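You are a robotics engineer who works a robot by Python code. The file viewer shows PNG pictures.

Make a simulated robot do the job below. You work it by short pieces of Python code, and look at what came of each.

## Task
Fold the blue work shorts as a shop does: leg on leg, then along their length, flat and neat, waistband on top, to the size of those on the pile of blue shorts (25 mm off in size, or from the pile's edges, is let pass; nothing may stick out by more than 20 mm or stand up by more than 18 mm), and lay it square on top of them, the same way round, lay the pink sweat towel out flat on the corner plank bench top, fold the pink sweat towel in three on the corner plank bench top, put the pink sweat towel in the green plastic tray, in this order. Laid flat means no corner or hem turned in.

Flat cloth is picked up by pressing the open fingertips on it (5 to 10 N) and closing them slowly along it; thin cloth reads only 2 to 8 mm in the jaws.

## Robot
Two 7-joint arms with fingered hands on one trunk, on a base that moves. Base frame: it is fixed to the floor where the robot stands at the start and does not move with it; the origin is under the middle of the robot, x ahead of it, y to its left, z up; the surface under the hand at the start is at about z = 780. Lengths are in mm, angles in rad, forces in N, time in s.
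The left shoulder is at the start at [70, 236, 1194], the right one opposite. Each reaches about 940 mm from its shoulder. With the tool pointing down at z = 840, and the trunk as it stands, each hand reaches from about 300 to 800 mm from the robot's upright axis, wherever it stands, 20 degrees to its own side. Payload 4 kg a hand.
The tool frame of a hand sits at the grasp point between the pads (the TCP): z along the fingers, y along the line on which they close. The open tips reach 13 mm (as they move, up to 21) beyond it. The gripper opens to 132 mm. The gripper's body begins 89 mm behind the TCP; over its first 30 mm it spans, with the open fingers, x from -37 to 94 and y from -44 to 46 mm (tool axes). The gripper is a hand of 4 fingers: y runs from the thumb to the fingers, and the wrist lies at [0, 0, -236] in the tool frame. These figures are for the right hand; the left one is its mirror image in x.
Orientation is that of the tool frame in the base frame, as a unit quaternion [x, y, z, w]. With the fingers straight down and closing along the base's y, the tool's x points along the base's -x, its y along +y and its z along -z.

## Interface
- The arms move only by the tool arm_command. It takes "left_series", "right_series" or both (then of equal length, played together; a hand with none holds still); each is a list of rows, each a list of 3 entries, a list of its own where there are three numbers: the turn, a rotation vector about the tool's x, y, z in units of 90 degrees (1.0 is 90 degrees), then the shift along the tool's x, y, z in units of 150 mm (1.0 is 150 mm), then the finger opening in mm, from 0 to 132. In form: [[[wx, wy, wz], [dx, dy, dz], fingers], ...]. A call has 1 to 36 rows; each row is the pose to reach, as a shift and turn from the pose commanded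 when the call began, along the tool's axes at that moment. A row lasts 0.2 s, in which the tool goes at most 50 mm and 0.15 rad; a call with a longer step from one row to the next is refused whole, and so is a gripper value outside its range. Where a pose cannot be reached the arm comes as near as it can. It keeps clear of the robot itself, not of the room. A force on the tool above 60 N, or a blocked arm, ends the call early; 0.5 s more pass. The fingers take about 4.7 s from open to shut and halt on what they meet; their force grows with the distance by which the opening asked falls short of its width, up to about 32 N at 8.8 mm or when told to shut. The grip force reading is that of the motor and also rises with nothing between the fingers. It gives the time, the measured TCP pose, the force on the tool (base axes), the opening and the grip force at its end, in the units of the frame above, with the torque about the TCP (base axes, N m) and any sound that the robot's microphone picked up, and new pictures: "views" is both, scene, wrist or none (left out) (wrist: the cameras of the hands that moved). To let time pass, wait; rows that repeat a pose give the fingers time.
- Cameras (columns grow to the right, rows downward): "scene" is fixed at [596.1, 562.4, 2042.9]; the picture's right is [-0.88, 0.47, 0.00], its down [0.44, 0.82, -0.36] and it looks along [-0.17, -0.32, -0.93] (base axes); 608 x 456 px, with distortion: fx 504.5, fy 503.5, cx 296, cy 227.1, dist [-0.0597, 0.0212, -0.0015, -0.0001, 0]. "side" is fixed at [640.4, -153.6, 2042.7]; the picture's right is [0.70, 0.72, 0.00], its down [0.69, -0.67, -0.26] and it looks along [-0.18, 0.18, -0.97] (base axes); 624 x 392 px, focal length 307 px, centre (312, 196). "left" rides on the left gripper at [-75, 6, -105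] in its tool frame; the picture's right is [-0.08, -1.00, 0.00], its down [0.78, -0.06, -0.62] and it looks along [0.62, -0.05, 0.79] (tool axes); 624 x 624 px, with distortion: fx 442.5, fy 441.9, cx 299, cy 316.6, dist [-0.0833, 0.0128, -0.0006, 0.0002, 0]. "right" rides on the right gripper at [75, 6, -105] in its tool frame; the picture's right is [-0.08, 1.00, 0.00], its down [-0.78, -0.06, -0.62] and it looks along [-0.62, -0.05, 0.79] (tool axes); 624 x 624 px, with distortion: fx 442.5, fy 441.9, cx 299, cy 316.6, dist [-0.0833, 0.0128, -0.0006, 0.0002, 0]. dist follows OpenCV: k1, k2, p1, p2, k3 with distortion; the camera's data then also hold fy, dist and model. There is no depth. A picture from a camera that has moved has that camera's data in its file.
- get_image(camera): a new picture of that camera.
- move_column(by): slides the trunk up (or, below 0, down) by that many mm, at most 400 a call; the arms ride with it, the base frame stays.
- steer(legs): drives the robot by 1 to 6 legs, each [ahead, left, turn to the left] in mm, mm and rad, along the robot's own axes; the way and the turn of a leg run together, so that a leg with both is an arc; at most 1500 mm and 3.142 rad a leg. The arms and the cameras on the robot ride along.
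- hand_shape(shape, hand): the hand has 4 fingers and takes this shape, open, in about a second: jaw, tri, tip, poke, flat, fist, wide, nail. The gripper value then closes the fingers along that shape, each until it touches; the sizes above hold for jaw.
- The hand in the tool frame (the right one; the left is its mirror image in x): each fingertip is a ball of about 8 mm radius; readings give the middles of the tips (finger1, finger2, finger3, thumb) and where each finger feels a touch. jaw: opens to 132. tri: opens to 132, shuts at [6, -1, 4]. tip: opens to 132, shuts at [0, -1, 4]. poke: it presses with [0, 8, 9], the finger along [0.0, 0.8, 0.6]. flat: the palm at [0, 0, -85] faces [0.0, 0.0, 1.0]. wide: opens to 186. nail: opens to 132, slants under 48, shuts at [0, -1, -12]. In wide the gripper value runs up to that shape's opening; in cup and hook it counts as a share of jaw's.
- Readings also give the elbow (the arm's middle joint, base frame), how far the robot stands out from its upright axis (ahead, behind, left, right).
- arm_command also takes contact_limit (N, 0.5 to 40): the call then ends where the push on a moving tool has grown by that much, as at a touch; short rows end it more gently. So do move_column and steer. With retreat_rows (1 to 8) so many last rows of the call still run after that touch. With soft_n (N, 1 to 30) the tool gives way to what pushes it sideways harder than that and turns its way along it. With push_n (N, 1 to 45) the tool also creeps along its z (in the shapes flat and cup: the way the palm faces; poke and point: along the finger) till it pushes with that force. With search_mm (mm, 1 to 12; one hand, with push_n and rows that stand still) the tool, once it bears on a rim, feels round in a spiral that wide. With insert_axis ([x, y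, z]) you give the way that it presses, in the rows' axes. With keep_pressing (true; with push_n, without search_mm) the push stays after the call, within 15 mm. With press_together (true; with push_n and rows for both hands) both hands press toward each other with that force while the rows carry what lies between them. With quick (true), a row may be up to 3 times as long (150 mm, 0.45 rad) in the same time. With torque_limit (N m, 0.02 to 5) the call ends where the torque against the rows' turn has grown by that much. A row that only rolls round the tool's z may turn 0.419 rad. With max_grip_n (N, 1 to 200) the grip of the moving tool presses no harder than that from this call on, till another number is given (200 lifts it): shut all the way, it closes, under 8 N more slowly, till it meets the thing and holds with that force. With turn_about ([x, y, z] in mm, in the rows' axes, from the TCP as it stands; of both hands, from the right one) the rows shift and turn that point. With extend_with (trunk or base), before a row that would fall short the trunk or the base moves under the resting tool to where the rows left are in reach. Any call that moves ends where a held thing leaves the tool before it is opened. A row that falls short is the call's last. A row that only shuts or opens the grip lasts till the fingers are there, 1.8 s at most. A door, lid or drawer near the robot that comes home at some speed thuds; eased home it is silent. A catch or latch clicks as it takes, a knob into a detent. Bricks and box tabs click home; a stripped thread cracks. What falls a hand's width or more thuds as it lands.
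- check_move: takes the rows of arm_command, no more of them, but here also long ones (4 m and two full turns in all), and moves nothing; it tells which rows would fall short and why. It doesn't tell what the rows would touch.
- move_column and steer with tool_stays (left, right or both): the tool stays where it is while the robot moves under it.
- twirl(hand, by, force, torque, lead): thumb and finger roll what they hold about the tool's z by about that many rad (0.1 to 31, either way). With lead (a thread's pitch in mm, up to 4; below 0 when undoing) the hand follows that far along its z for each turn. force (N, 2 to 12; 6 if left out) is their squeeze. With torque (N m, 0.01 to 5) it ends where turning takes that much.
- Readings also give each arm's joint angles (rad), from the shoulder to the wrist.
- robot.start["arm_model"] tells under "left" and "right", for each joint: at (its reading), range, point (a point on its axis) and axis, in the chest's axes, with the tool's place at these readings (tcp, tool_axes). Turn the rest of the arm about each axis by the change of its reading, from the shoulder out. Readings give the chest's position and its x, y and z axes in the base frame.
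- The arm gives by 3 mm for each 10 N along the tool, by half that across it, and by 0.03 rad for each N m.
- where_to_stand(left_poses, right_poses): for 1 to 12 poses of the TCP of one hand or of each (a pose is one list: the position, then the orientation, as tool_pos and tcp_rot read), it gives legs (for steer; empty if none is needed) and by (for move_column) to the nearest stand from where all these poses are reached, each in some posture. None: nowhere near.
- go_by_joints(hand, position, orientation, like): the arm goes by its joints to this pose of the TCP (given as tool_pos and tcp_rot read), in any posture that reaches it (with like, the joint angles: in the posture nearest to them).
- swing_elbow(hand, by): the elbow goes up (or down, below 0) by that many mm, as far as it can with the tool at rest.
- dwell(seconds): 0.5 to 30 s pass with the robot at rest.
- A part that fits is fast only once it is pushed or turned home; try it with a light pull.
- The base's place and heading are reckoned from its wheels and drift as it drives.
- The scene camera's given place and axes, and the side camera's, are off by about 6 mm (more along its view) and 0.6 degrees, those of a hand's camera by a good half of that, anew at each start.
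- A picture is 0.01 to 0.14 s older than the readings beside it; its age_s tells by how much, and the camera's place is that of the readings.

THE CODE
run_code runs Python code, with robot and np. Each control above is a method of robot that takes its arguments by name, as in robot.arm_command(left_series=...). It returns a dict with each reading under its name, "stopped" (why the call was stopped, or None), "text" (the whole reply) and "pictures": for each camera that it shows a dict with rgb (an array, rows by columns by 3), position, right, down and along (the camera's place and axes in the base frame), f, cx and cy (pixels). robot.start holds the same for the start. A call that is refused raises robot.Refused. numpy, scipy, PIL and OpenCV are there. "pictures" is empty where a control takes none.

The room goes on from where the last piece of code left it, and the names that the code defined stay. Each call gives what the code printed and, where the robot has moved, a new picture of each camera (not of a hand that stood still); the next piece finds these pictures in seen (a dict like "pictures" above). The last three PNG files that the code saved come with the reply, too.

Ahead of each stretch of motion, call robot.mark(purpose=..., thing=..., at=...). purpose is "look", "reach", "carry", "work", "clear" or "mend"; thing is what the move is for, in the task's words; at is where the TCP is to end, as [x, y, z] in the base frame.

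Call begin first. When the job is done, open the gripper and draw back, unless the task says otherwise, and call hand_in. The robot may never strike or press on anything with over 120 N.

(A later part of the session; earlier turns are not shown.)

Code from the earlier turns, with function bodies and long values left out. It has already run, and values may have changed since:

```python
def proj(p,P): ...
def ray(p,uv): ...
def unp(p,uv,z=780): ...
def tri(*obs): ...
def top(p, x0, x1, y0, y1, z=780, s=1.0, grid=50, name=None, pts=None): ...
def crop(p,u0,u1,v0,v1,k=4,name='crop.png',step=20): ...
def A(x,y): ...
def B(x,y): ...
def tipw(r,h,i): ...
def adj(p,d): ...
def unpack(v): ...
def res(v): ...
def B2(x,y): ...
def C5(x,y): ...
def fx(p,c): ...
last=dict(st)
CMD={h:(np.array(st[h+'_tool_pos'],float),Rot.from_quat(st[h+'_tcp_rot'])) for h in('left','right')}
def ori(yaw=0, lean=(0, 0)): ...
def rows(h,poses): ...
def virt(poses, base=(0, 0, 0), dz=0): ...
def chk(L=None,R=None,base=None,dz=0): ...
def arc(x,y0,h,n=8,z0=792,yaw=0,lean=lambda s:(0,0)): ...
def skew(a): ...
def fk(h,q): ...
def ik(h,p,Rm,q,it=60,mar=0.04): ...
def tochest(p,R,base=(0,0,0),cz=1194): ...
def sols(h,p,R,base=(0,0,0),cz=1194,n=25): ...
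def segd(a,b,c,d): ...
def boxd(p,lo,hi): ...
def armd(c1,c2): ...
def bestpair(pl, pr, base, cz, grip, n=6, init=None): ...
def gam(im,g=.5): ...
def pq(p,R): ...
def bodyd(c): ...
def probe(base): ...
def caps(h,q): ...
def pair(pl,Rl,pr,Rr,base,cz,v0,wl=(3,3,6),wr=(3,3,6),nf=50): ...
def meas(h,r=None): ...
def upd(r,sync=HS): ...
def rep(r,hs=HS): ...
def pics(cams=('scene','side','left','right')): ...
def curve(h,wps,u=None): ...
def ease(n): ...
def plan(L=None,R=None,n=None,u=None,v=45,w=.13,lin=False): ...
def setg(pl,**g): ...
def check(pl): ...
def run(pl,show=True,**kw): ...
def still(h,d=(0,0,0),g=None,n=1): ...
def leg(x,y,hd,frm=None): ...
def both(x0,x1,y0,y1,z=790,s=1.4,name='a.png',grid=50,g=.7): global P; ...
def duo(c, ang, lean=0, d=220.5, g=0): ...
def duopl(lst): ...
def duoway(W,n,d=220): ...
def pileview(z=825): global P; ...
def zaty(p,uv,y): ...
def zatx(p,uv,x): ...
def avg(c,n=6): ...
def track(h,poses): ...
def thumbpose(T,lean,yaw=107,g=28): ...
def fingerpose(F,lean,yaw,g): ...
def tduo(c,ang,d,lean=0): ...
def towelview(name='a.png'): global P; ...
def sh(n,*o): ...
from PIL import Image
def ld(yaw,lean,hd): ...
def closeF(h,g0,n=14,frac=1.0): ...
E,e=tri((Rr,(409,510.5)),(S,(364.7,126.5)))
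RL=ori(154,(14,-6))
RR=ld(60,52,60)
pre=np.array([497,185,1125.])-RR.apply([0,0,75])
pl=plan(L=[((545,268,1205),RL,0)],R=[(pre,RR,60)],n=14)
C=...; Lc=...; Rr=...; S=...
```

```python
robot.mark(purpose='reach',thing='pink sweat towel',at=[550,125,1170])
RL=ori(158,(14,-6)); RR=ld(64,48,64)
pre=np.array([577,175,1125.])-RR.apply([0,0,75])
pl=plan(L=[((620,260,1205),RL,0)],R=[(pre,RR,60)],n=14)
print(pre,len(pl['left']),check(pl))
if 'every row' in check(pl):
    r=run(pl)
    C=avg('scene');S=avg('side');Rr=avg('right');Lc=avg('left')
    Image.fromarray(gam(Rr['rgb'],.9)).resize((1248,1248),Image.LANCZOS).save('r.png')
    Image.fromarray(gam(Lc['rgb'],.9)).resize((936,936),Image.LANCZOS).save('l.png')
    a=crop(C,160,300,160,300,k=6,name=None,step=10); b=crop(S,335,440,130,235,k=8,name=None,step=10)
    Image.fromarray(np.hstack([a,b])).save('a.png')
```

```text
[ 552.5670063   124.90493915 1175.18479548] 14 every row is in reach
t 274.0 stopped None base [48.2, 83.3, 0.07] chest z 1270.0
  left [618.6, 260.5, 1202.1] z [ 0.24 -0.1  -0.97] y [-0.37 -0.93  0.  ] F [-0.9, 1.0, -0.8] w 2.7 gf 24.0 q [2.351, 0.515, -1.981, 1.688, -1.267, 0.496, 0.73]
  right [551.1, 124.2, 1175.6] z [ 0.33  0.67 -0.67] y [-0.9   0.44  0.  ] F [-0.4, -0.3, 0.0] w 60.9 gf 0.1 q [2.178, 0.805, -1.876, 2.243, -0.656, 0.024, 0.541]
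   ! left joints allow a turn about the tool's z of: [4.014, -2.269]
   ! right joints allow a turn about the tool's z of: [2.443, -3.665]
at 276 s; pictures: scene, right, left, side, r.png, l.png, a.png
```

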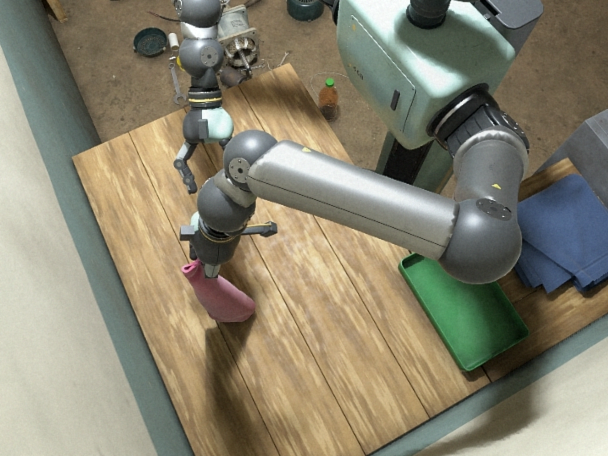

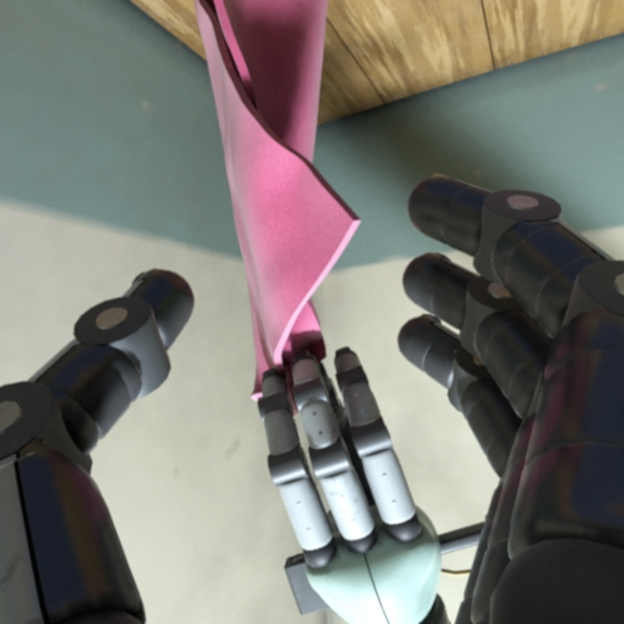

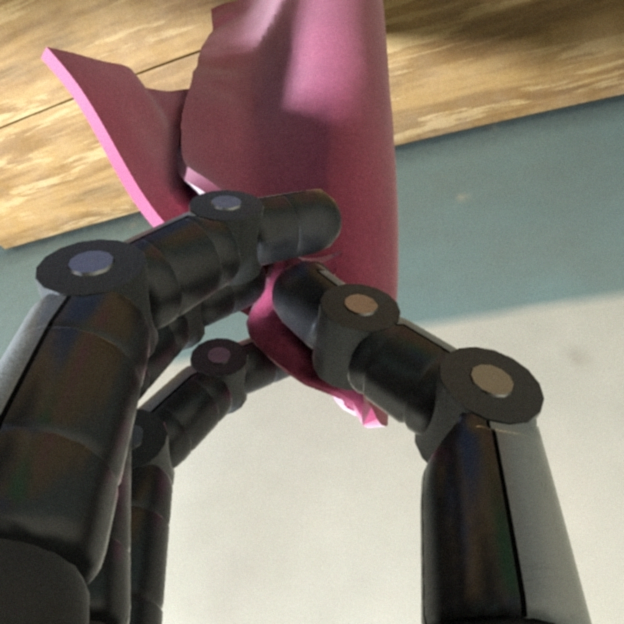

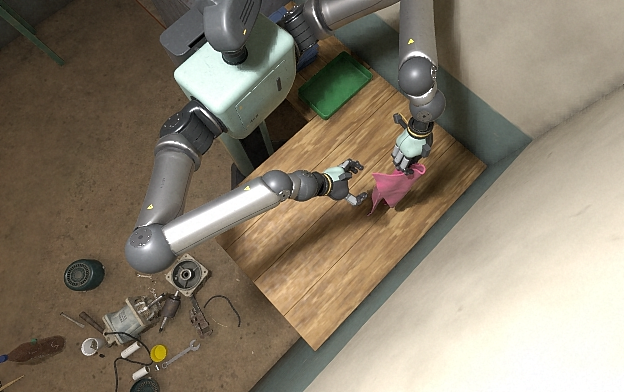

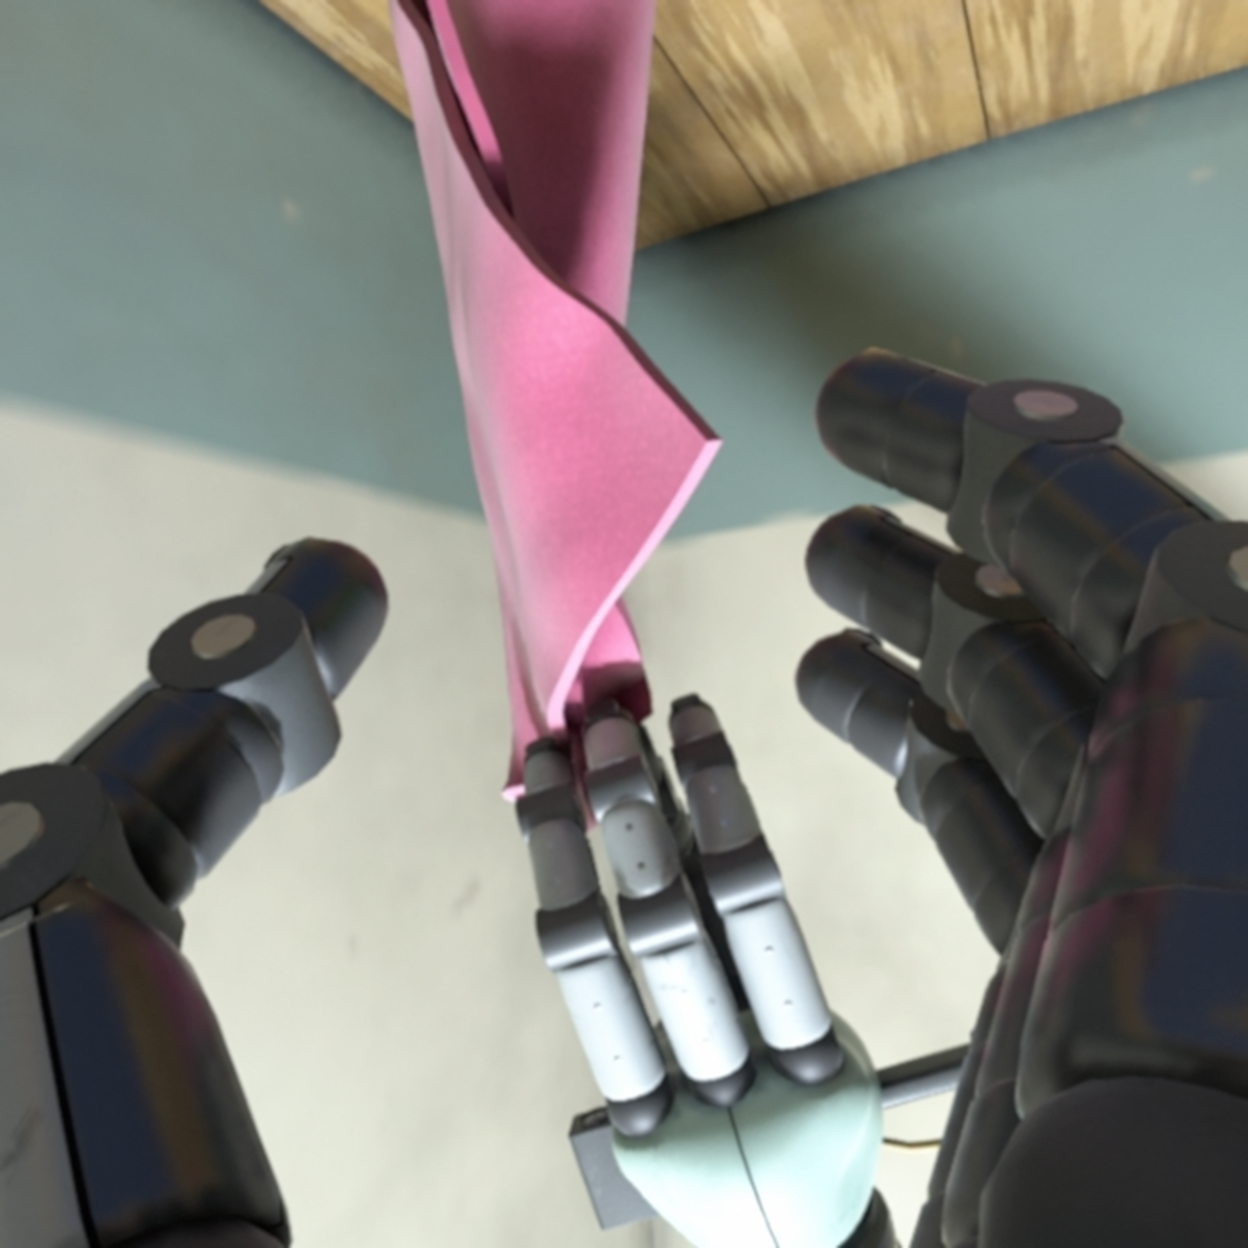

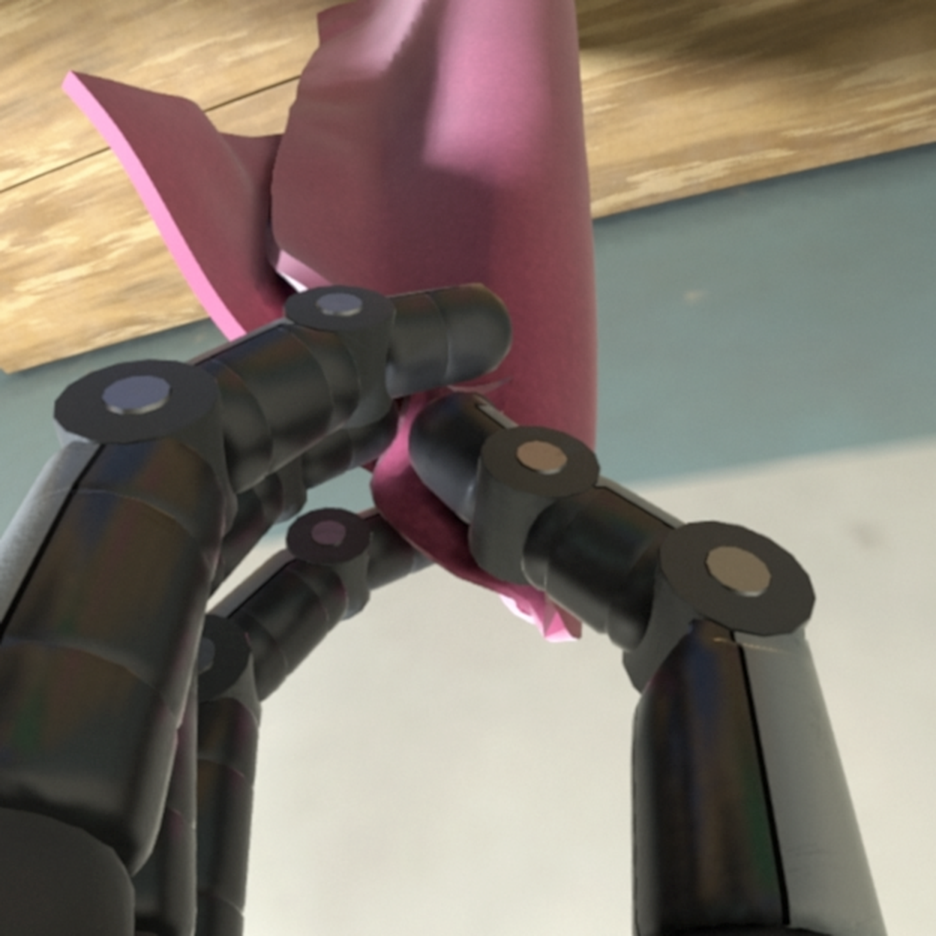

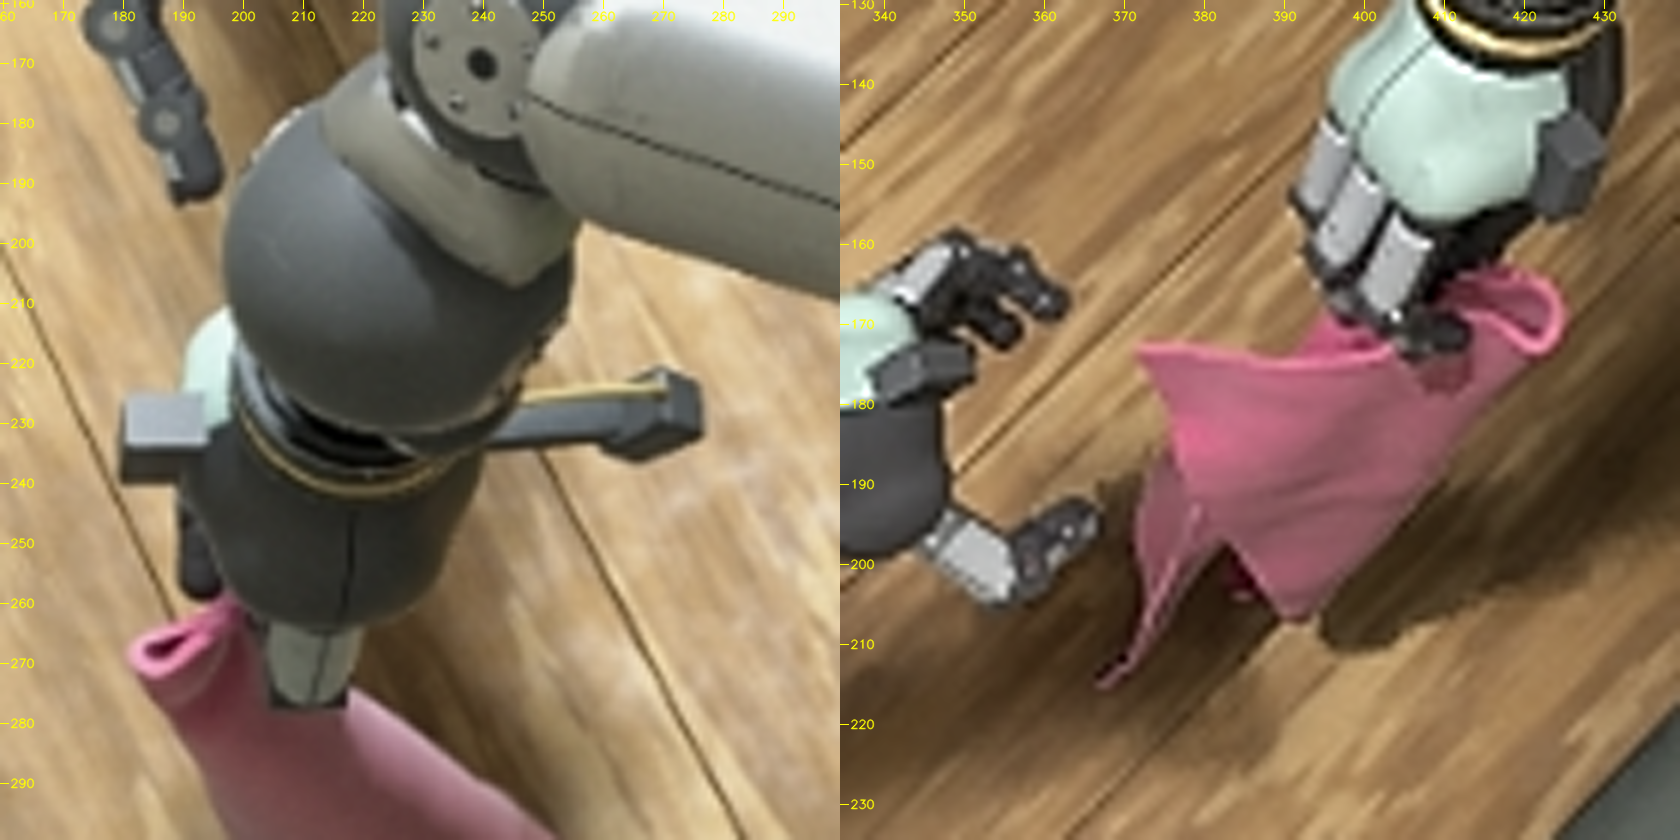

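```python
E,e=tri((Rr,(358,220)),(Lc,(46,49)));print(E.round(1),e)
print(tri((Rr,(358,220)),(S,(371.8,173))))
print(tri((Rr,(358,220)),(S,(371.8,173)),(Lc,(46,49))))
def match(pa,uva,pb,poly):
    best=None
    poly=np.array(poly,float)
    for a,b in zip(poly,poly[1:]):
        for t in np.linspace(0,1,40):
            X,e=tri((pa,uva),(pb,a+(b-a)*t))
            if best is None or sum(e)<best[1]: best=(X,sum(e))
    return best
se=[(46,52),(78,100),(105,150),(135,198),(160,225)]
le=[(46,47),(90,60),(130,68),(145,90),(186,92)]
for uv in [(335,257),(310,298),(290,328)]: print('short',*[np.round(v,1) for v in match(Rr,uv,Lc,se)])
for uv in [(333,190),(308,160),(280,142)]: print('long',*[np.round(v,1) for v in match(Rr,uv,Lc,le)])
```

```text
[ 554.9  193.7 1135.8] [3.1, 3.1]
(array([ 555.4317616 ,  197.66831534, 1136.81192638]), [4.0, 4.0])
(array([ 553.98587077,  196.57116992, 1137.30230938]), [4.9, 3.3, 2.5])
short [ 573.8  201.8 1149.5] 0.2
short [ 592.9  210.5 1166.3] 0.2
short [ 604.8  215.9 1177.2] 9.4
long [ 574.9  207.3 1115. ] 0.0
long [ 583.8  199.9 1099.8] 0.0
long [ 601.4  207.3 1081.3] 3.6
at 276 s; pictures: none, as the robot has not moved
```

```python
robot.mark(purpose='reach',thing='pink sweat towel',at=[575,200,1137])
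RR=ld(42,46,42); z=RR.apply([0,0,1]); T=np.array([578,202,1134.])-4.5*z
pl=plan(R=[(T-45*z,ld(46,47,46),50),(T,RR,44)],n=9)
print(len(pl['right']),check(pl))
if 'every row' in check(pl):
    r=run(pl)
    Rr=avg('right',3);Lc=avg('left',3)
    Image.fromarray(np.hstack([gam(Rr['rgb'],.9),gam(Lc['rgb'],.9)])).resize((1872,936),Image.LANCZOS).save('r.png')
    print(proj(Rr,T+4.5*z),proj(Lc,T+4.5*z))
```

```text
9 every row is in reach
t 278.5 stopped None base [48.2, 83.3, 0.07] chest z 1269.4
  right [574.8, 200.2, 1137.8] z [ 0.53  0.48 -0.7 ] y [-0.67  0.74  0.  ] F [-0.4, -0.4, -0.1] w 42.5 gf 0.1 q [2.173, 0.358, -1.881, 2.135, -0.85, -0.304, 1.134]
   ! right joints allow a turn about the tool's z of: [1.92, -4.363]
[296.58380564 283.26381368] [110.81784897 111.43250161]
at 280 s; pictures: scene, right, side, r.png
```

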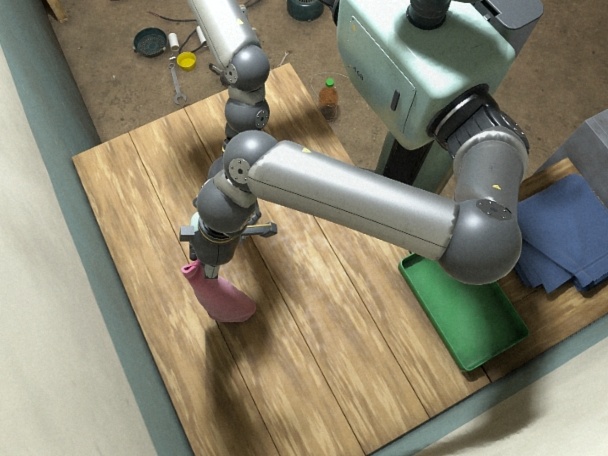

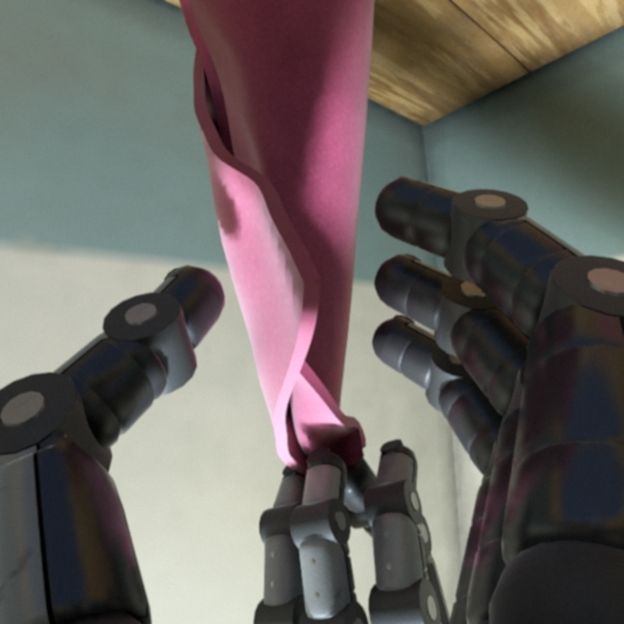

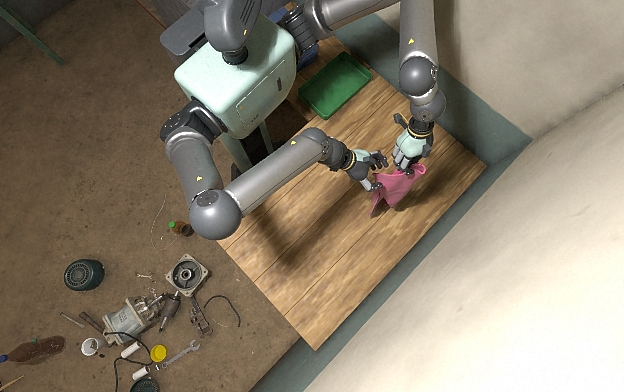

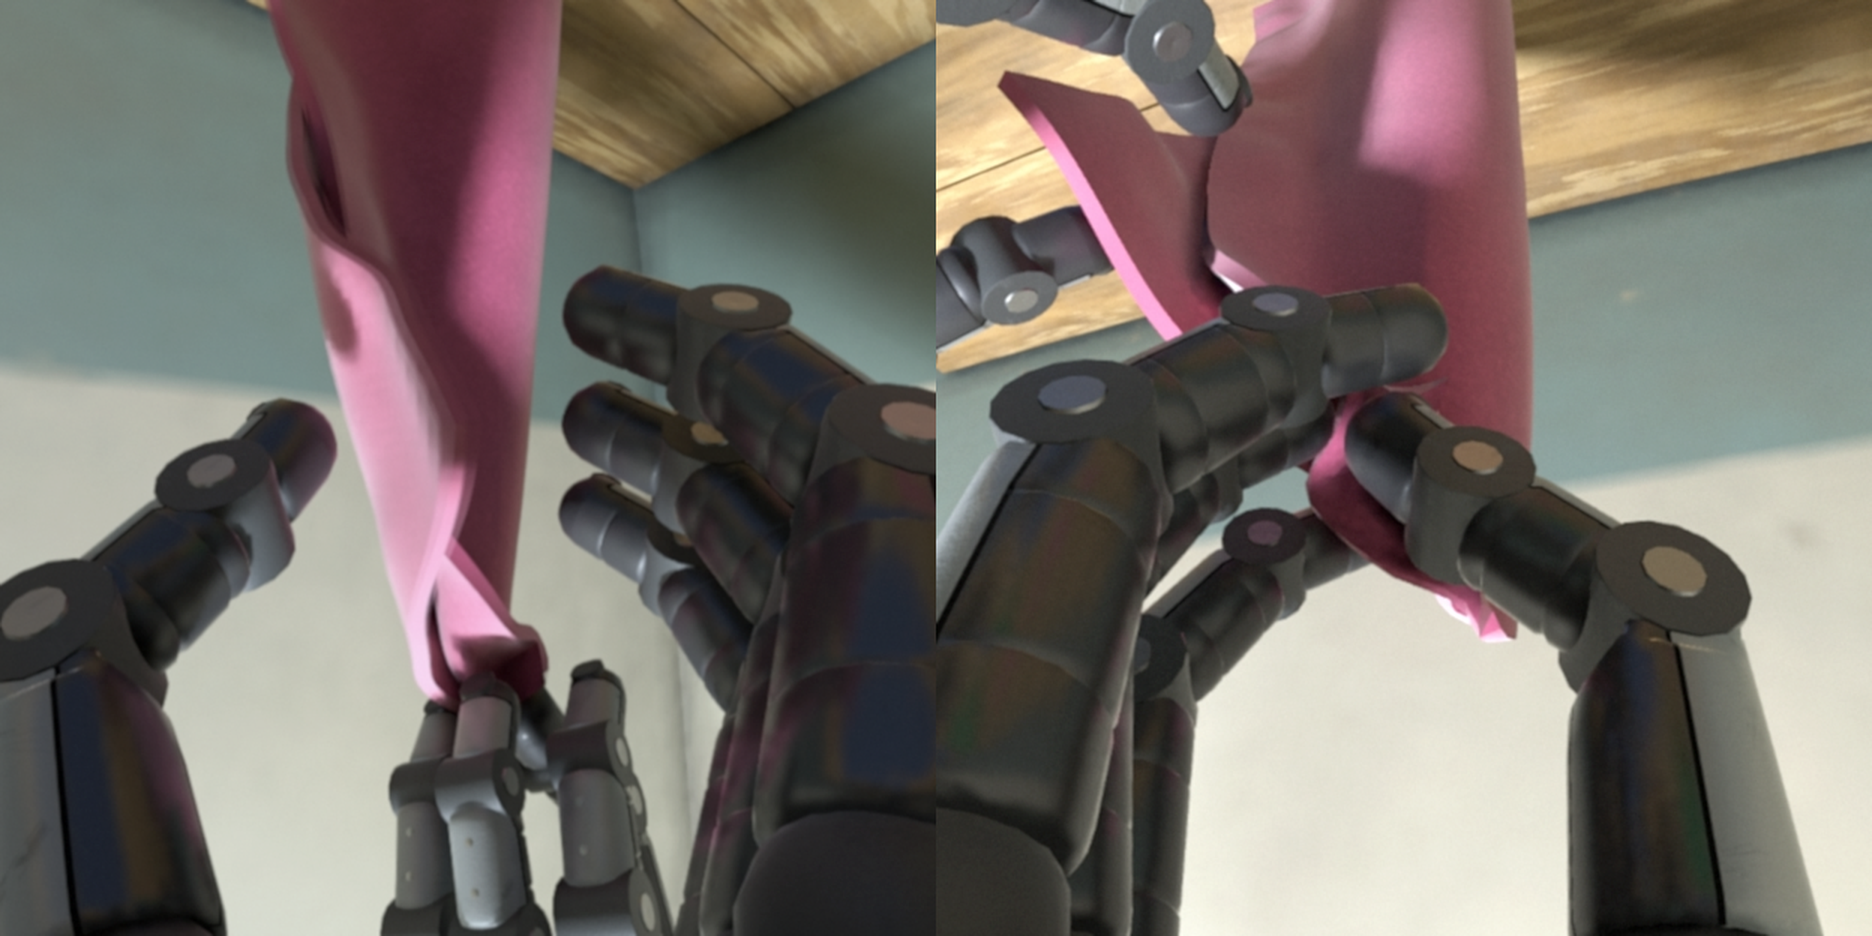

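```python
robot.mark(purpose='work',thing='pink sweat towel',at=[575,200,1137])
p,R=CMD['right']
r=run({'right':[(p,R,0)]*2},max_grip_n=24)
Rr=avg('right',3);Lc=avg('left',3)
Image.fromarray(np.hstack([gam(Rr['rgb'],.9),gam(Lc['rgb'],.9)])).resize((1872,936),Image.LANCZOS).save('r.png')
print(last['right_fingertips'],last['left_fingertips'])
```

```text
t 282.8 stopped None base [48.2, 83.3, 0.07] chest z 1269.4
  right [575.5, 200.6, 1138.2] z [ 0.53  0.48 -0.69] y [-0.67  0.74  0.  ] F [0.5, 0.6, 1.3] w 0.0 gf 24.2 q [2.173, 0.36, -1.881, 2.133, -0.85, -0.304, 1.131]
   ! left_mean force: [-1.09, 0.8, -1.02]
   ! right_mean force: [-0.22, -0.23, 0.07]
   ! right joints allow a turn about the tool's z of: [1.92, -4.363]
[[23.6, -7.3, -1.0], [0.2, 13.7, 7.3], [-23.1, -3.7, 3.0], [0.2, -4.8, 4.1]] [[-22.8, -2.6, -0.5], [-1.0, 14.7, 6.1], [22.5, 0.7, 2.2], [0.1, -4.3, 0.5]]
at 285 s; pictures: scene, right, side, r.png
```

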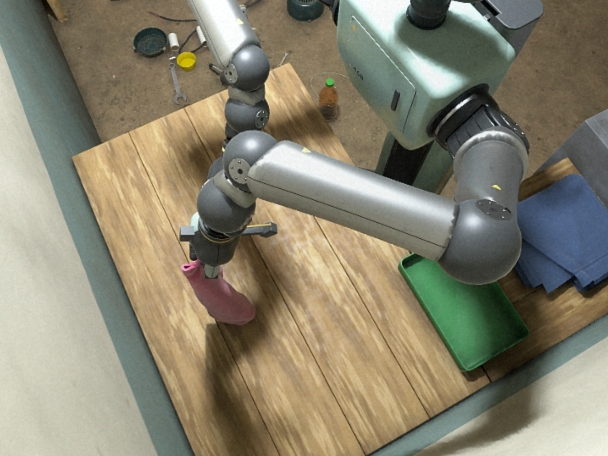

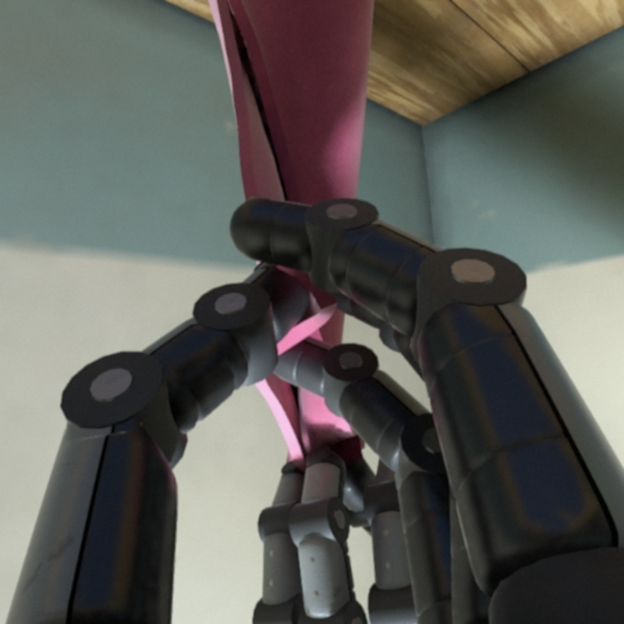

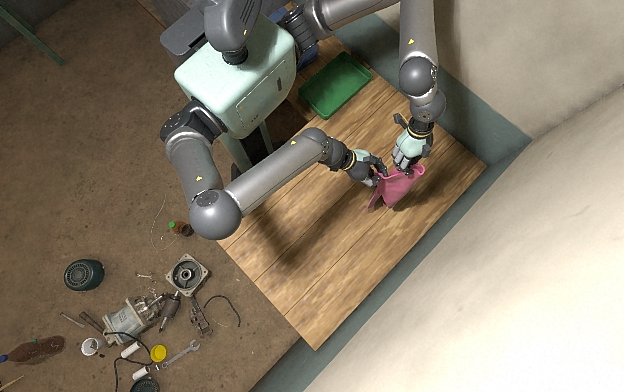

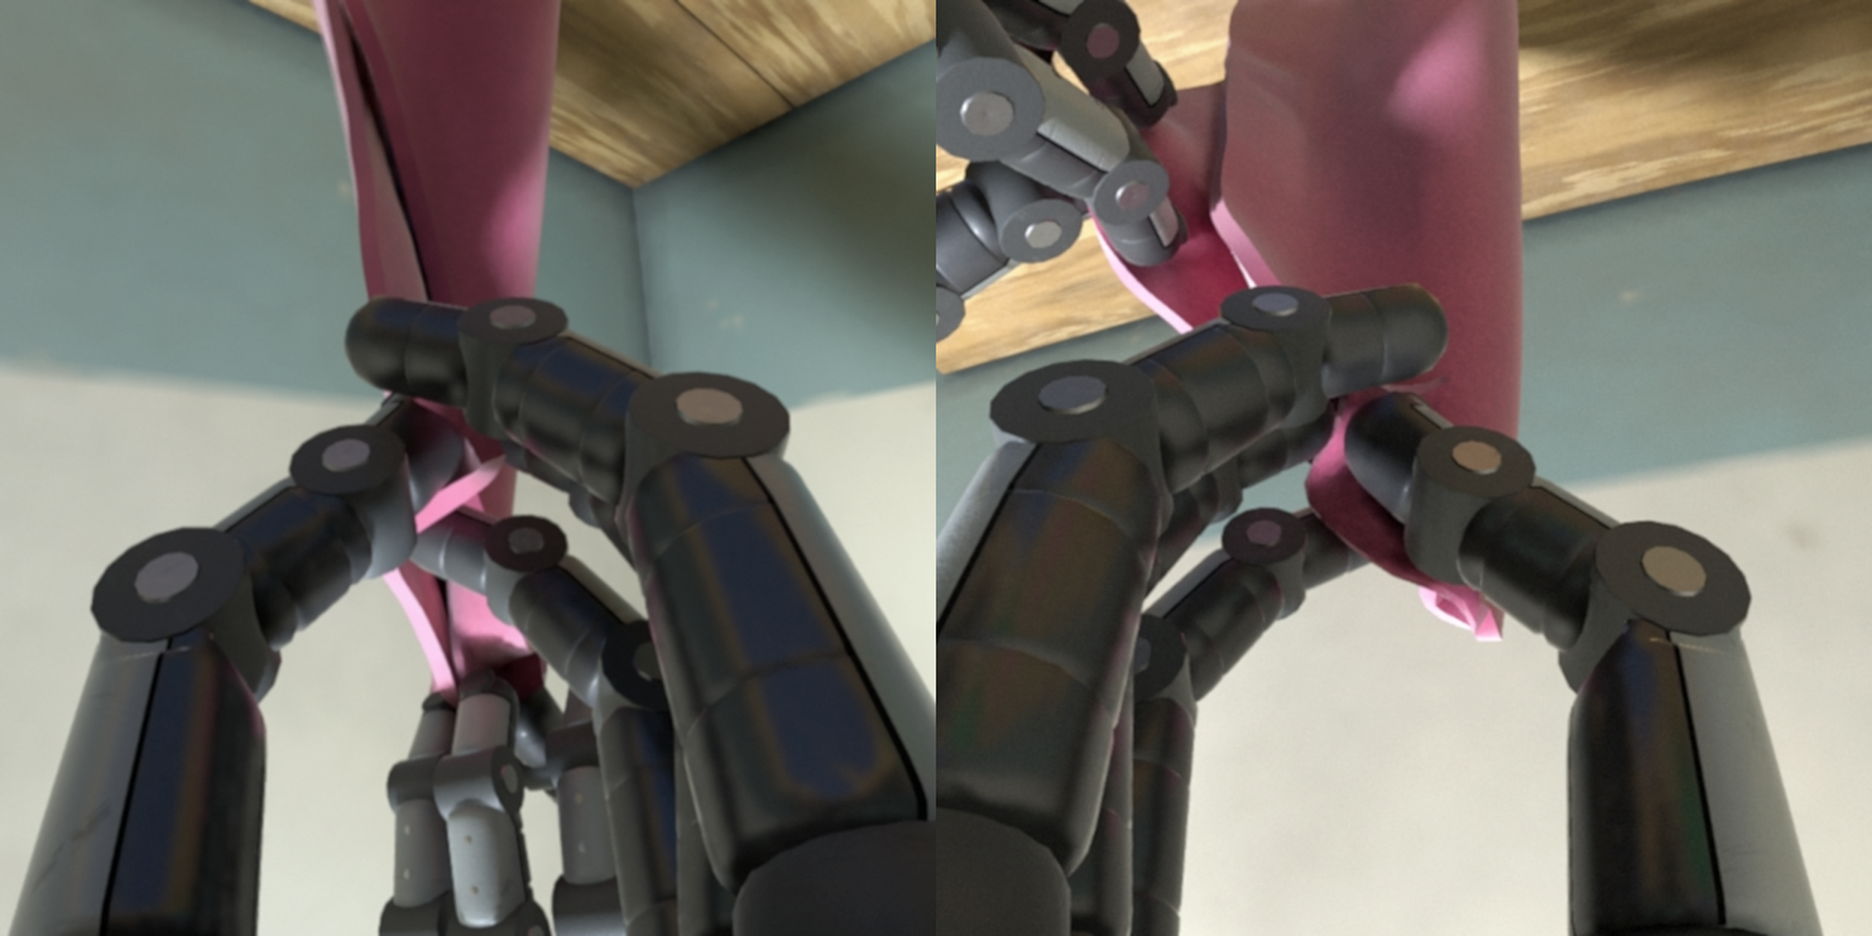

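```python
robot.mark(purpose='work',thing='pink sweat towel',at=[625,295,1255])
pl=plan(L=[((625,295,1255),ori(135,(16,-4)),0)],n=10,lin=True)
print(check(pl))
r=run(pl,max_grip_n=6,contact_limit=10)
print(last['right_wrist_force'],last['right_finger_force'],np.linalg.norm(meas('left')[0]-meas('right')[0]))
Rr=avg('right',3);Lc=avg('left',3)
Image.fromarray(np.hstack([gam(Rr['rgb'],.9),gam(Lc['rgb'],.9)])).resize((1872,936),Image.LANCZOS).save('r.png')
```

```text
every row is in reach
t 287.9 stopped None base [48.2, 83.3, 0.07] chest z 1269.9
  left [624.8, 296.3, 1252.0] z [ 0.27 -0.07 -0.96] y [-0.69 -0.71 -0.14] F [-1.6, -0.2, -2.5] w 0.0 gf 5.7 q [2.484, 0.504, -2.08, 1.611, -1.288, 0.588, 0.222]
   ! left joints allow a turn about the tool's z of: [3.316, -2.793]
[0.0, 0.6, 1.1] 23.9 156.8884954354525
at 291 s; pictures: scene, left, side, r.png
```

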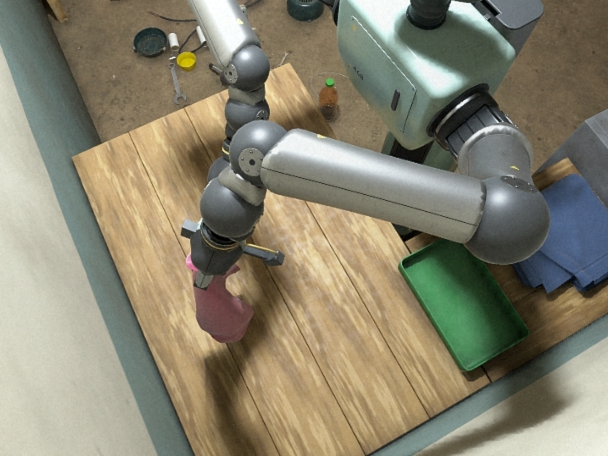

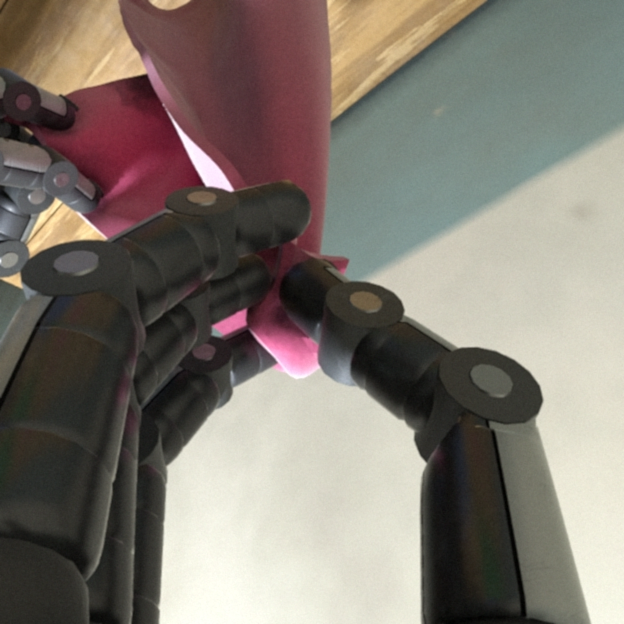

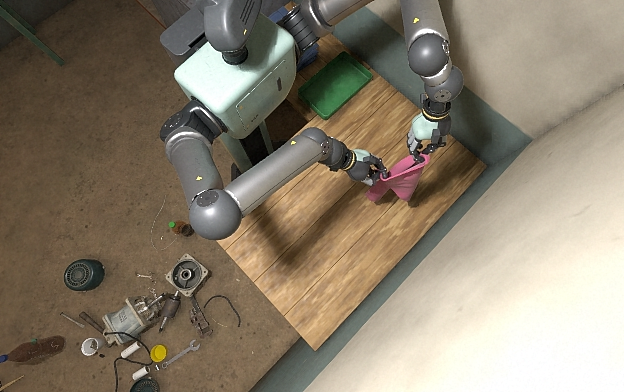

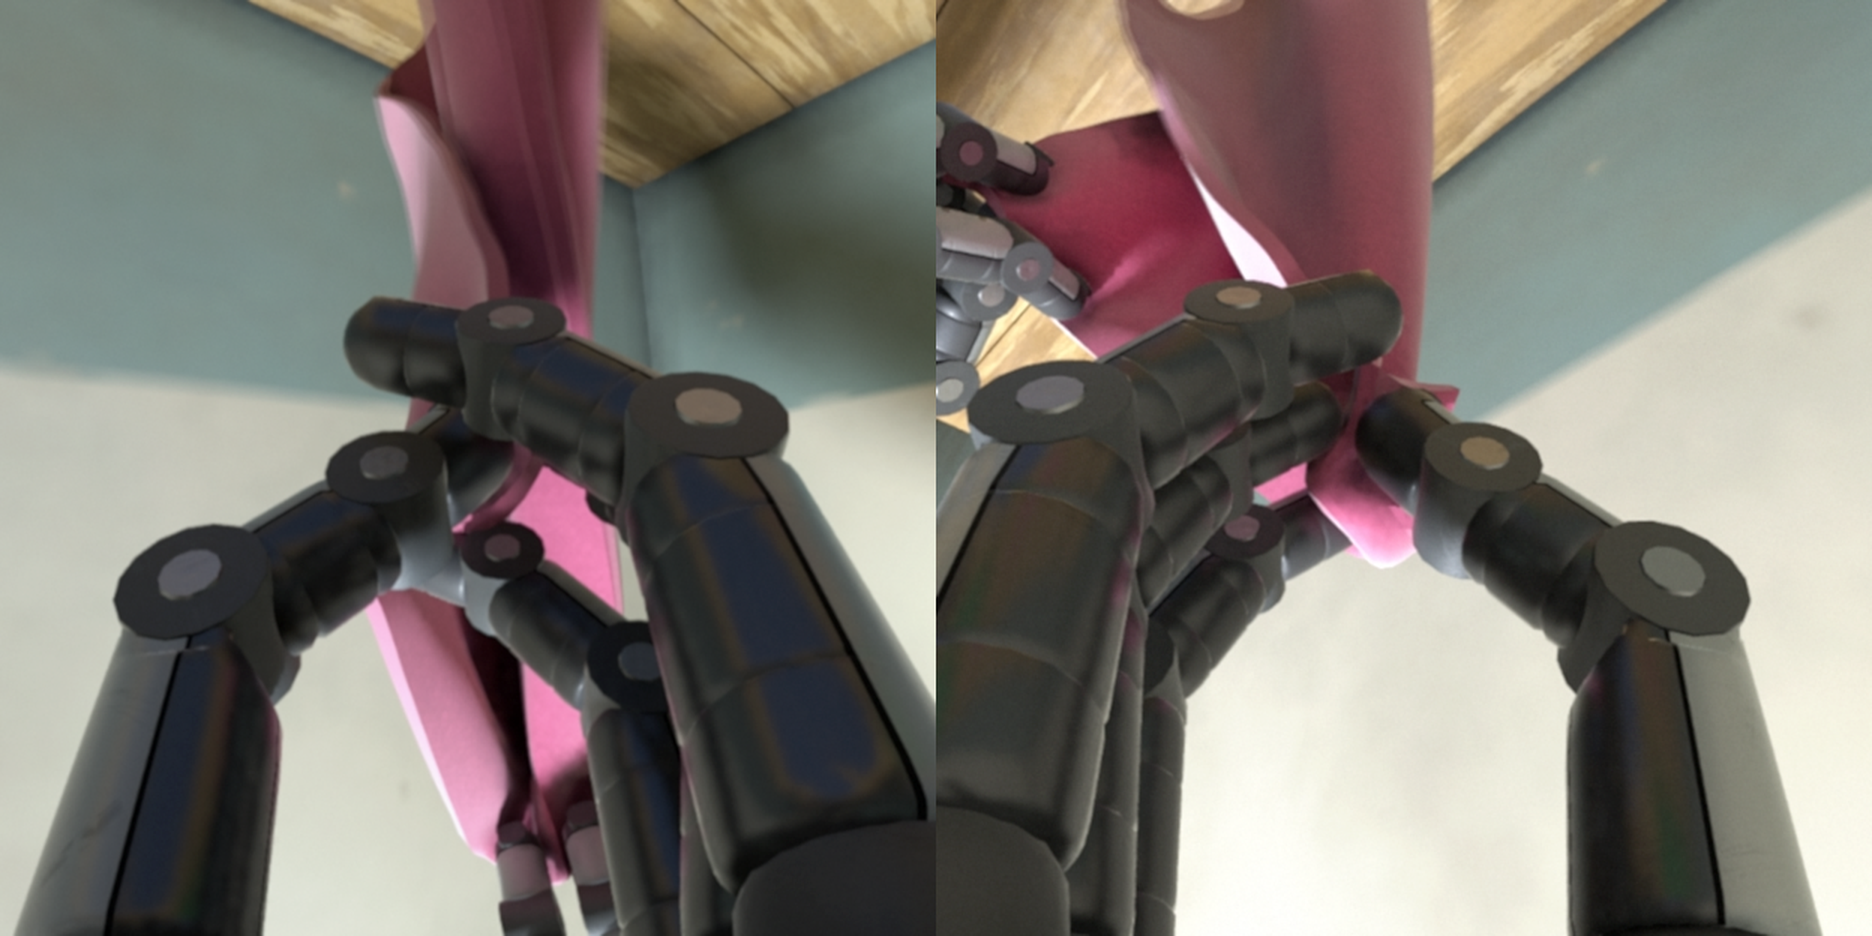

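```python
robot.mark(purpose='carry',thing='pink sweat towel',at=[490,300,1245])
pl=plan(L=[((490,298,1245),ori(92,(5,0)),0)],R=[((535,140,1215),ld(66,28,60),0),((490,100,1275),ori(88,(5,8)),0)],n=16)
print(len(pl['left']),check(pl)); print([round(float(np.linalg.norm(a[0]-b[0]))) for a,b in zip(pl['left'],pl['right'])])
print(track('left',pl['left'])[0][::3],track('left',pl['left'])[1:]);print(track('right',pl['right'])[1:])
```

```text
16 every row is in reach
[157, 155, 153, 152, 153, 154, 158, 162, 167, 172, 178, 184, 189, 194, 197, 200]
[[ 294.  479. 1513.]
 [ 285.  484. 1516.]
 [ 273.  490. 1521.]
 [ 260.  495. 1527.]
 [ 249.  497. 1531.]
 [ 242.  498. 1535.]] (array([ 2.66,  0.58, -2.11,  1.93, -1.37,  0.78, -0.4 ]), np.float64(0.00011716456391100503))
(array([ 2.6 ,  0.31, -1.91,  1.8 , -1.15,  0.87,  0.12]), np.float64(0.0009041406471256779))
at 291 s; pictures: scene, side
```

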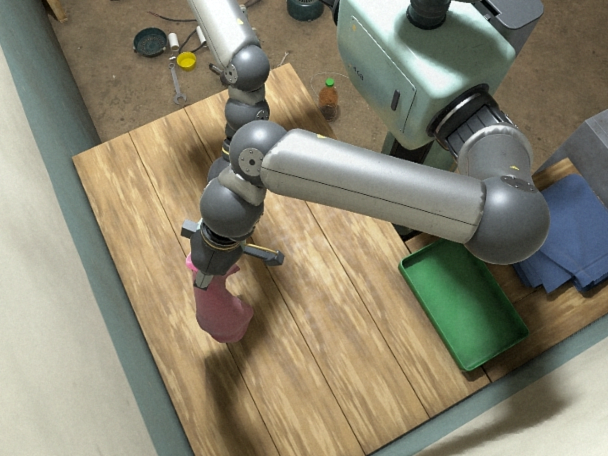

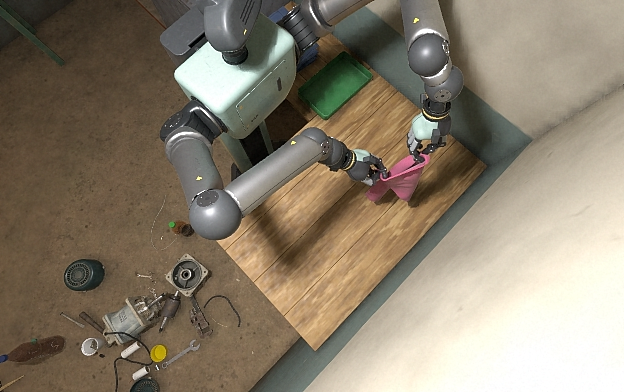

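```python
r=run(pl,max_grip_n=24)
C=avg('scene');S=avg('side');Rr=avg('right',3);Lc=avg('left',3)
Image.fromarray(np.hstack([gam(Rr['rgb'],.9),gam(Lc['rgb'],.9)])).resize((1872,936),Image.LANCZOS).save('r.png')
a=crop(C,160,360,110,310,k=4.2,name=None,step=20); b=crop(S,300,420,110,230,k=7,name=None,step=10)
Image.fromarray(np.hstack([a,b])).save('a.png')
```

```text
t 294.8 stopped None base [48.2, 83.3, 0.07] chest z 1269.5
  left [488.4, 297.8, 1242.4] z [ 0.09 -0.   -1.  ] y [-1.   -0.03 -0.09] F [0.1, -3.1, 0.0] w 0.0 gf 24.2 q [2.705, 0.56, -2.147, 1.965, -1.304, 0.806, -0.354]
  right [488.6, 100.8, 1275.6] z [ 0.09  0.14 -0.99] y [-1.    0.04 -0.08] F [-0.7, 3.9, -1.2] w 0.0 gf 24.1 q [2.611, 0.332, -1.888, 1.824, -1.166, 0.864, 0.134]
   ! left joints allow a turn about the tool's z of: [2.793, -3.316]
   ! right joints allow a turn about the tool's z of: [2.967, -3.316]
at 297 s; pictures: scene, right, left, side, r.png, a.png
```

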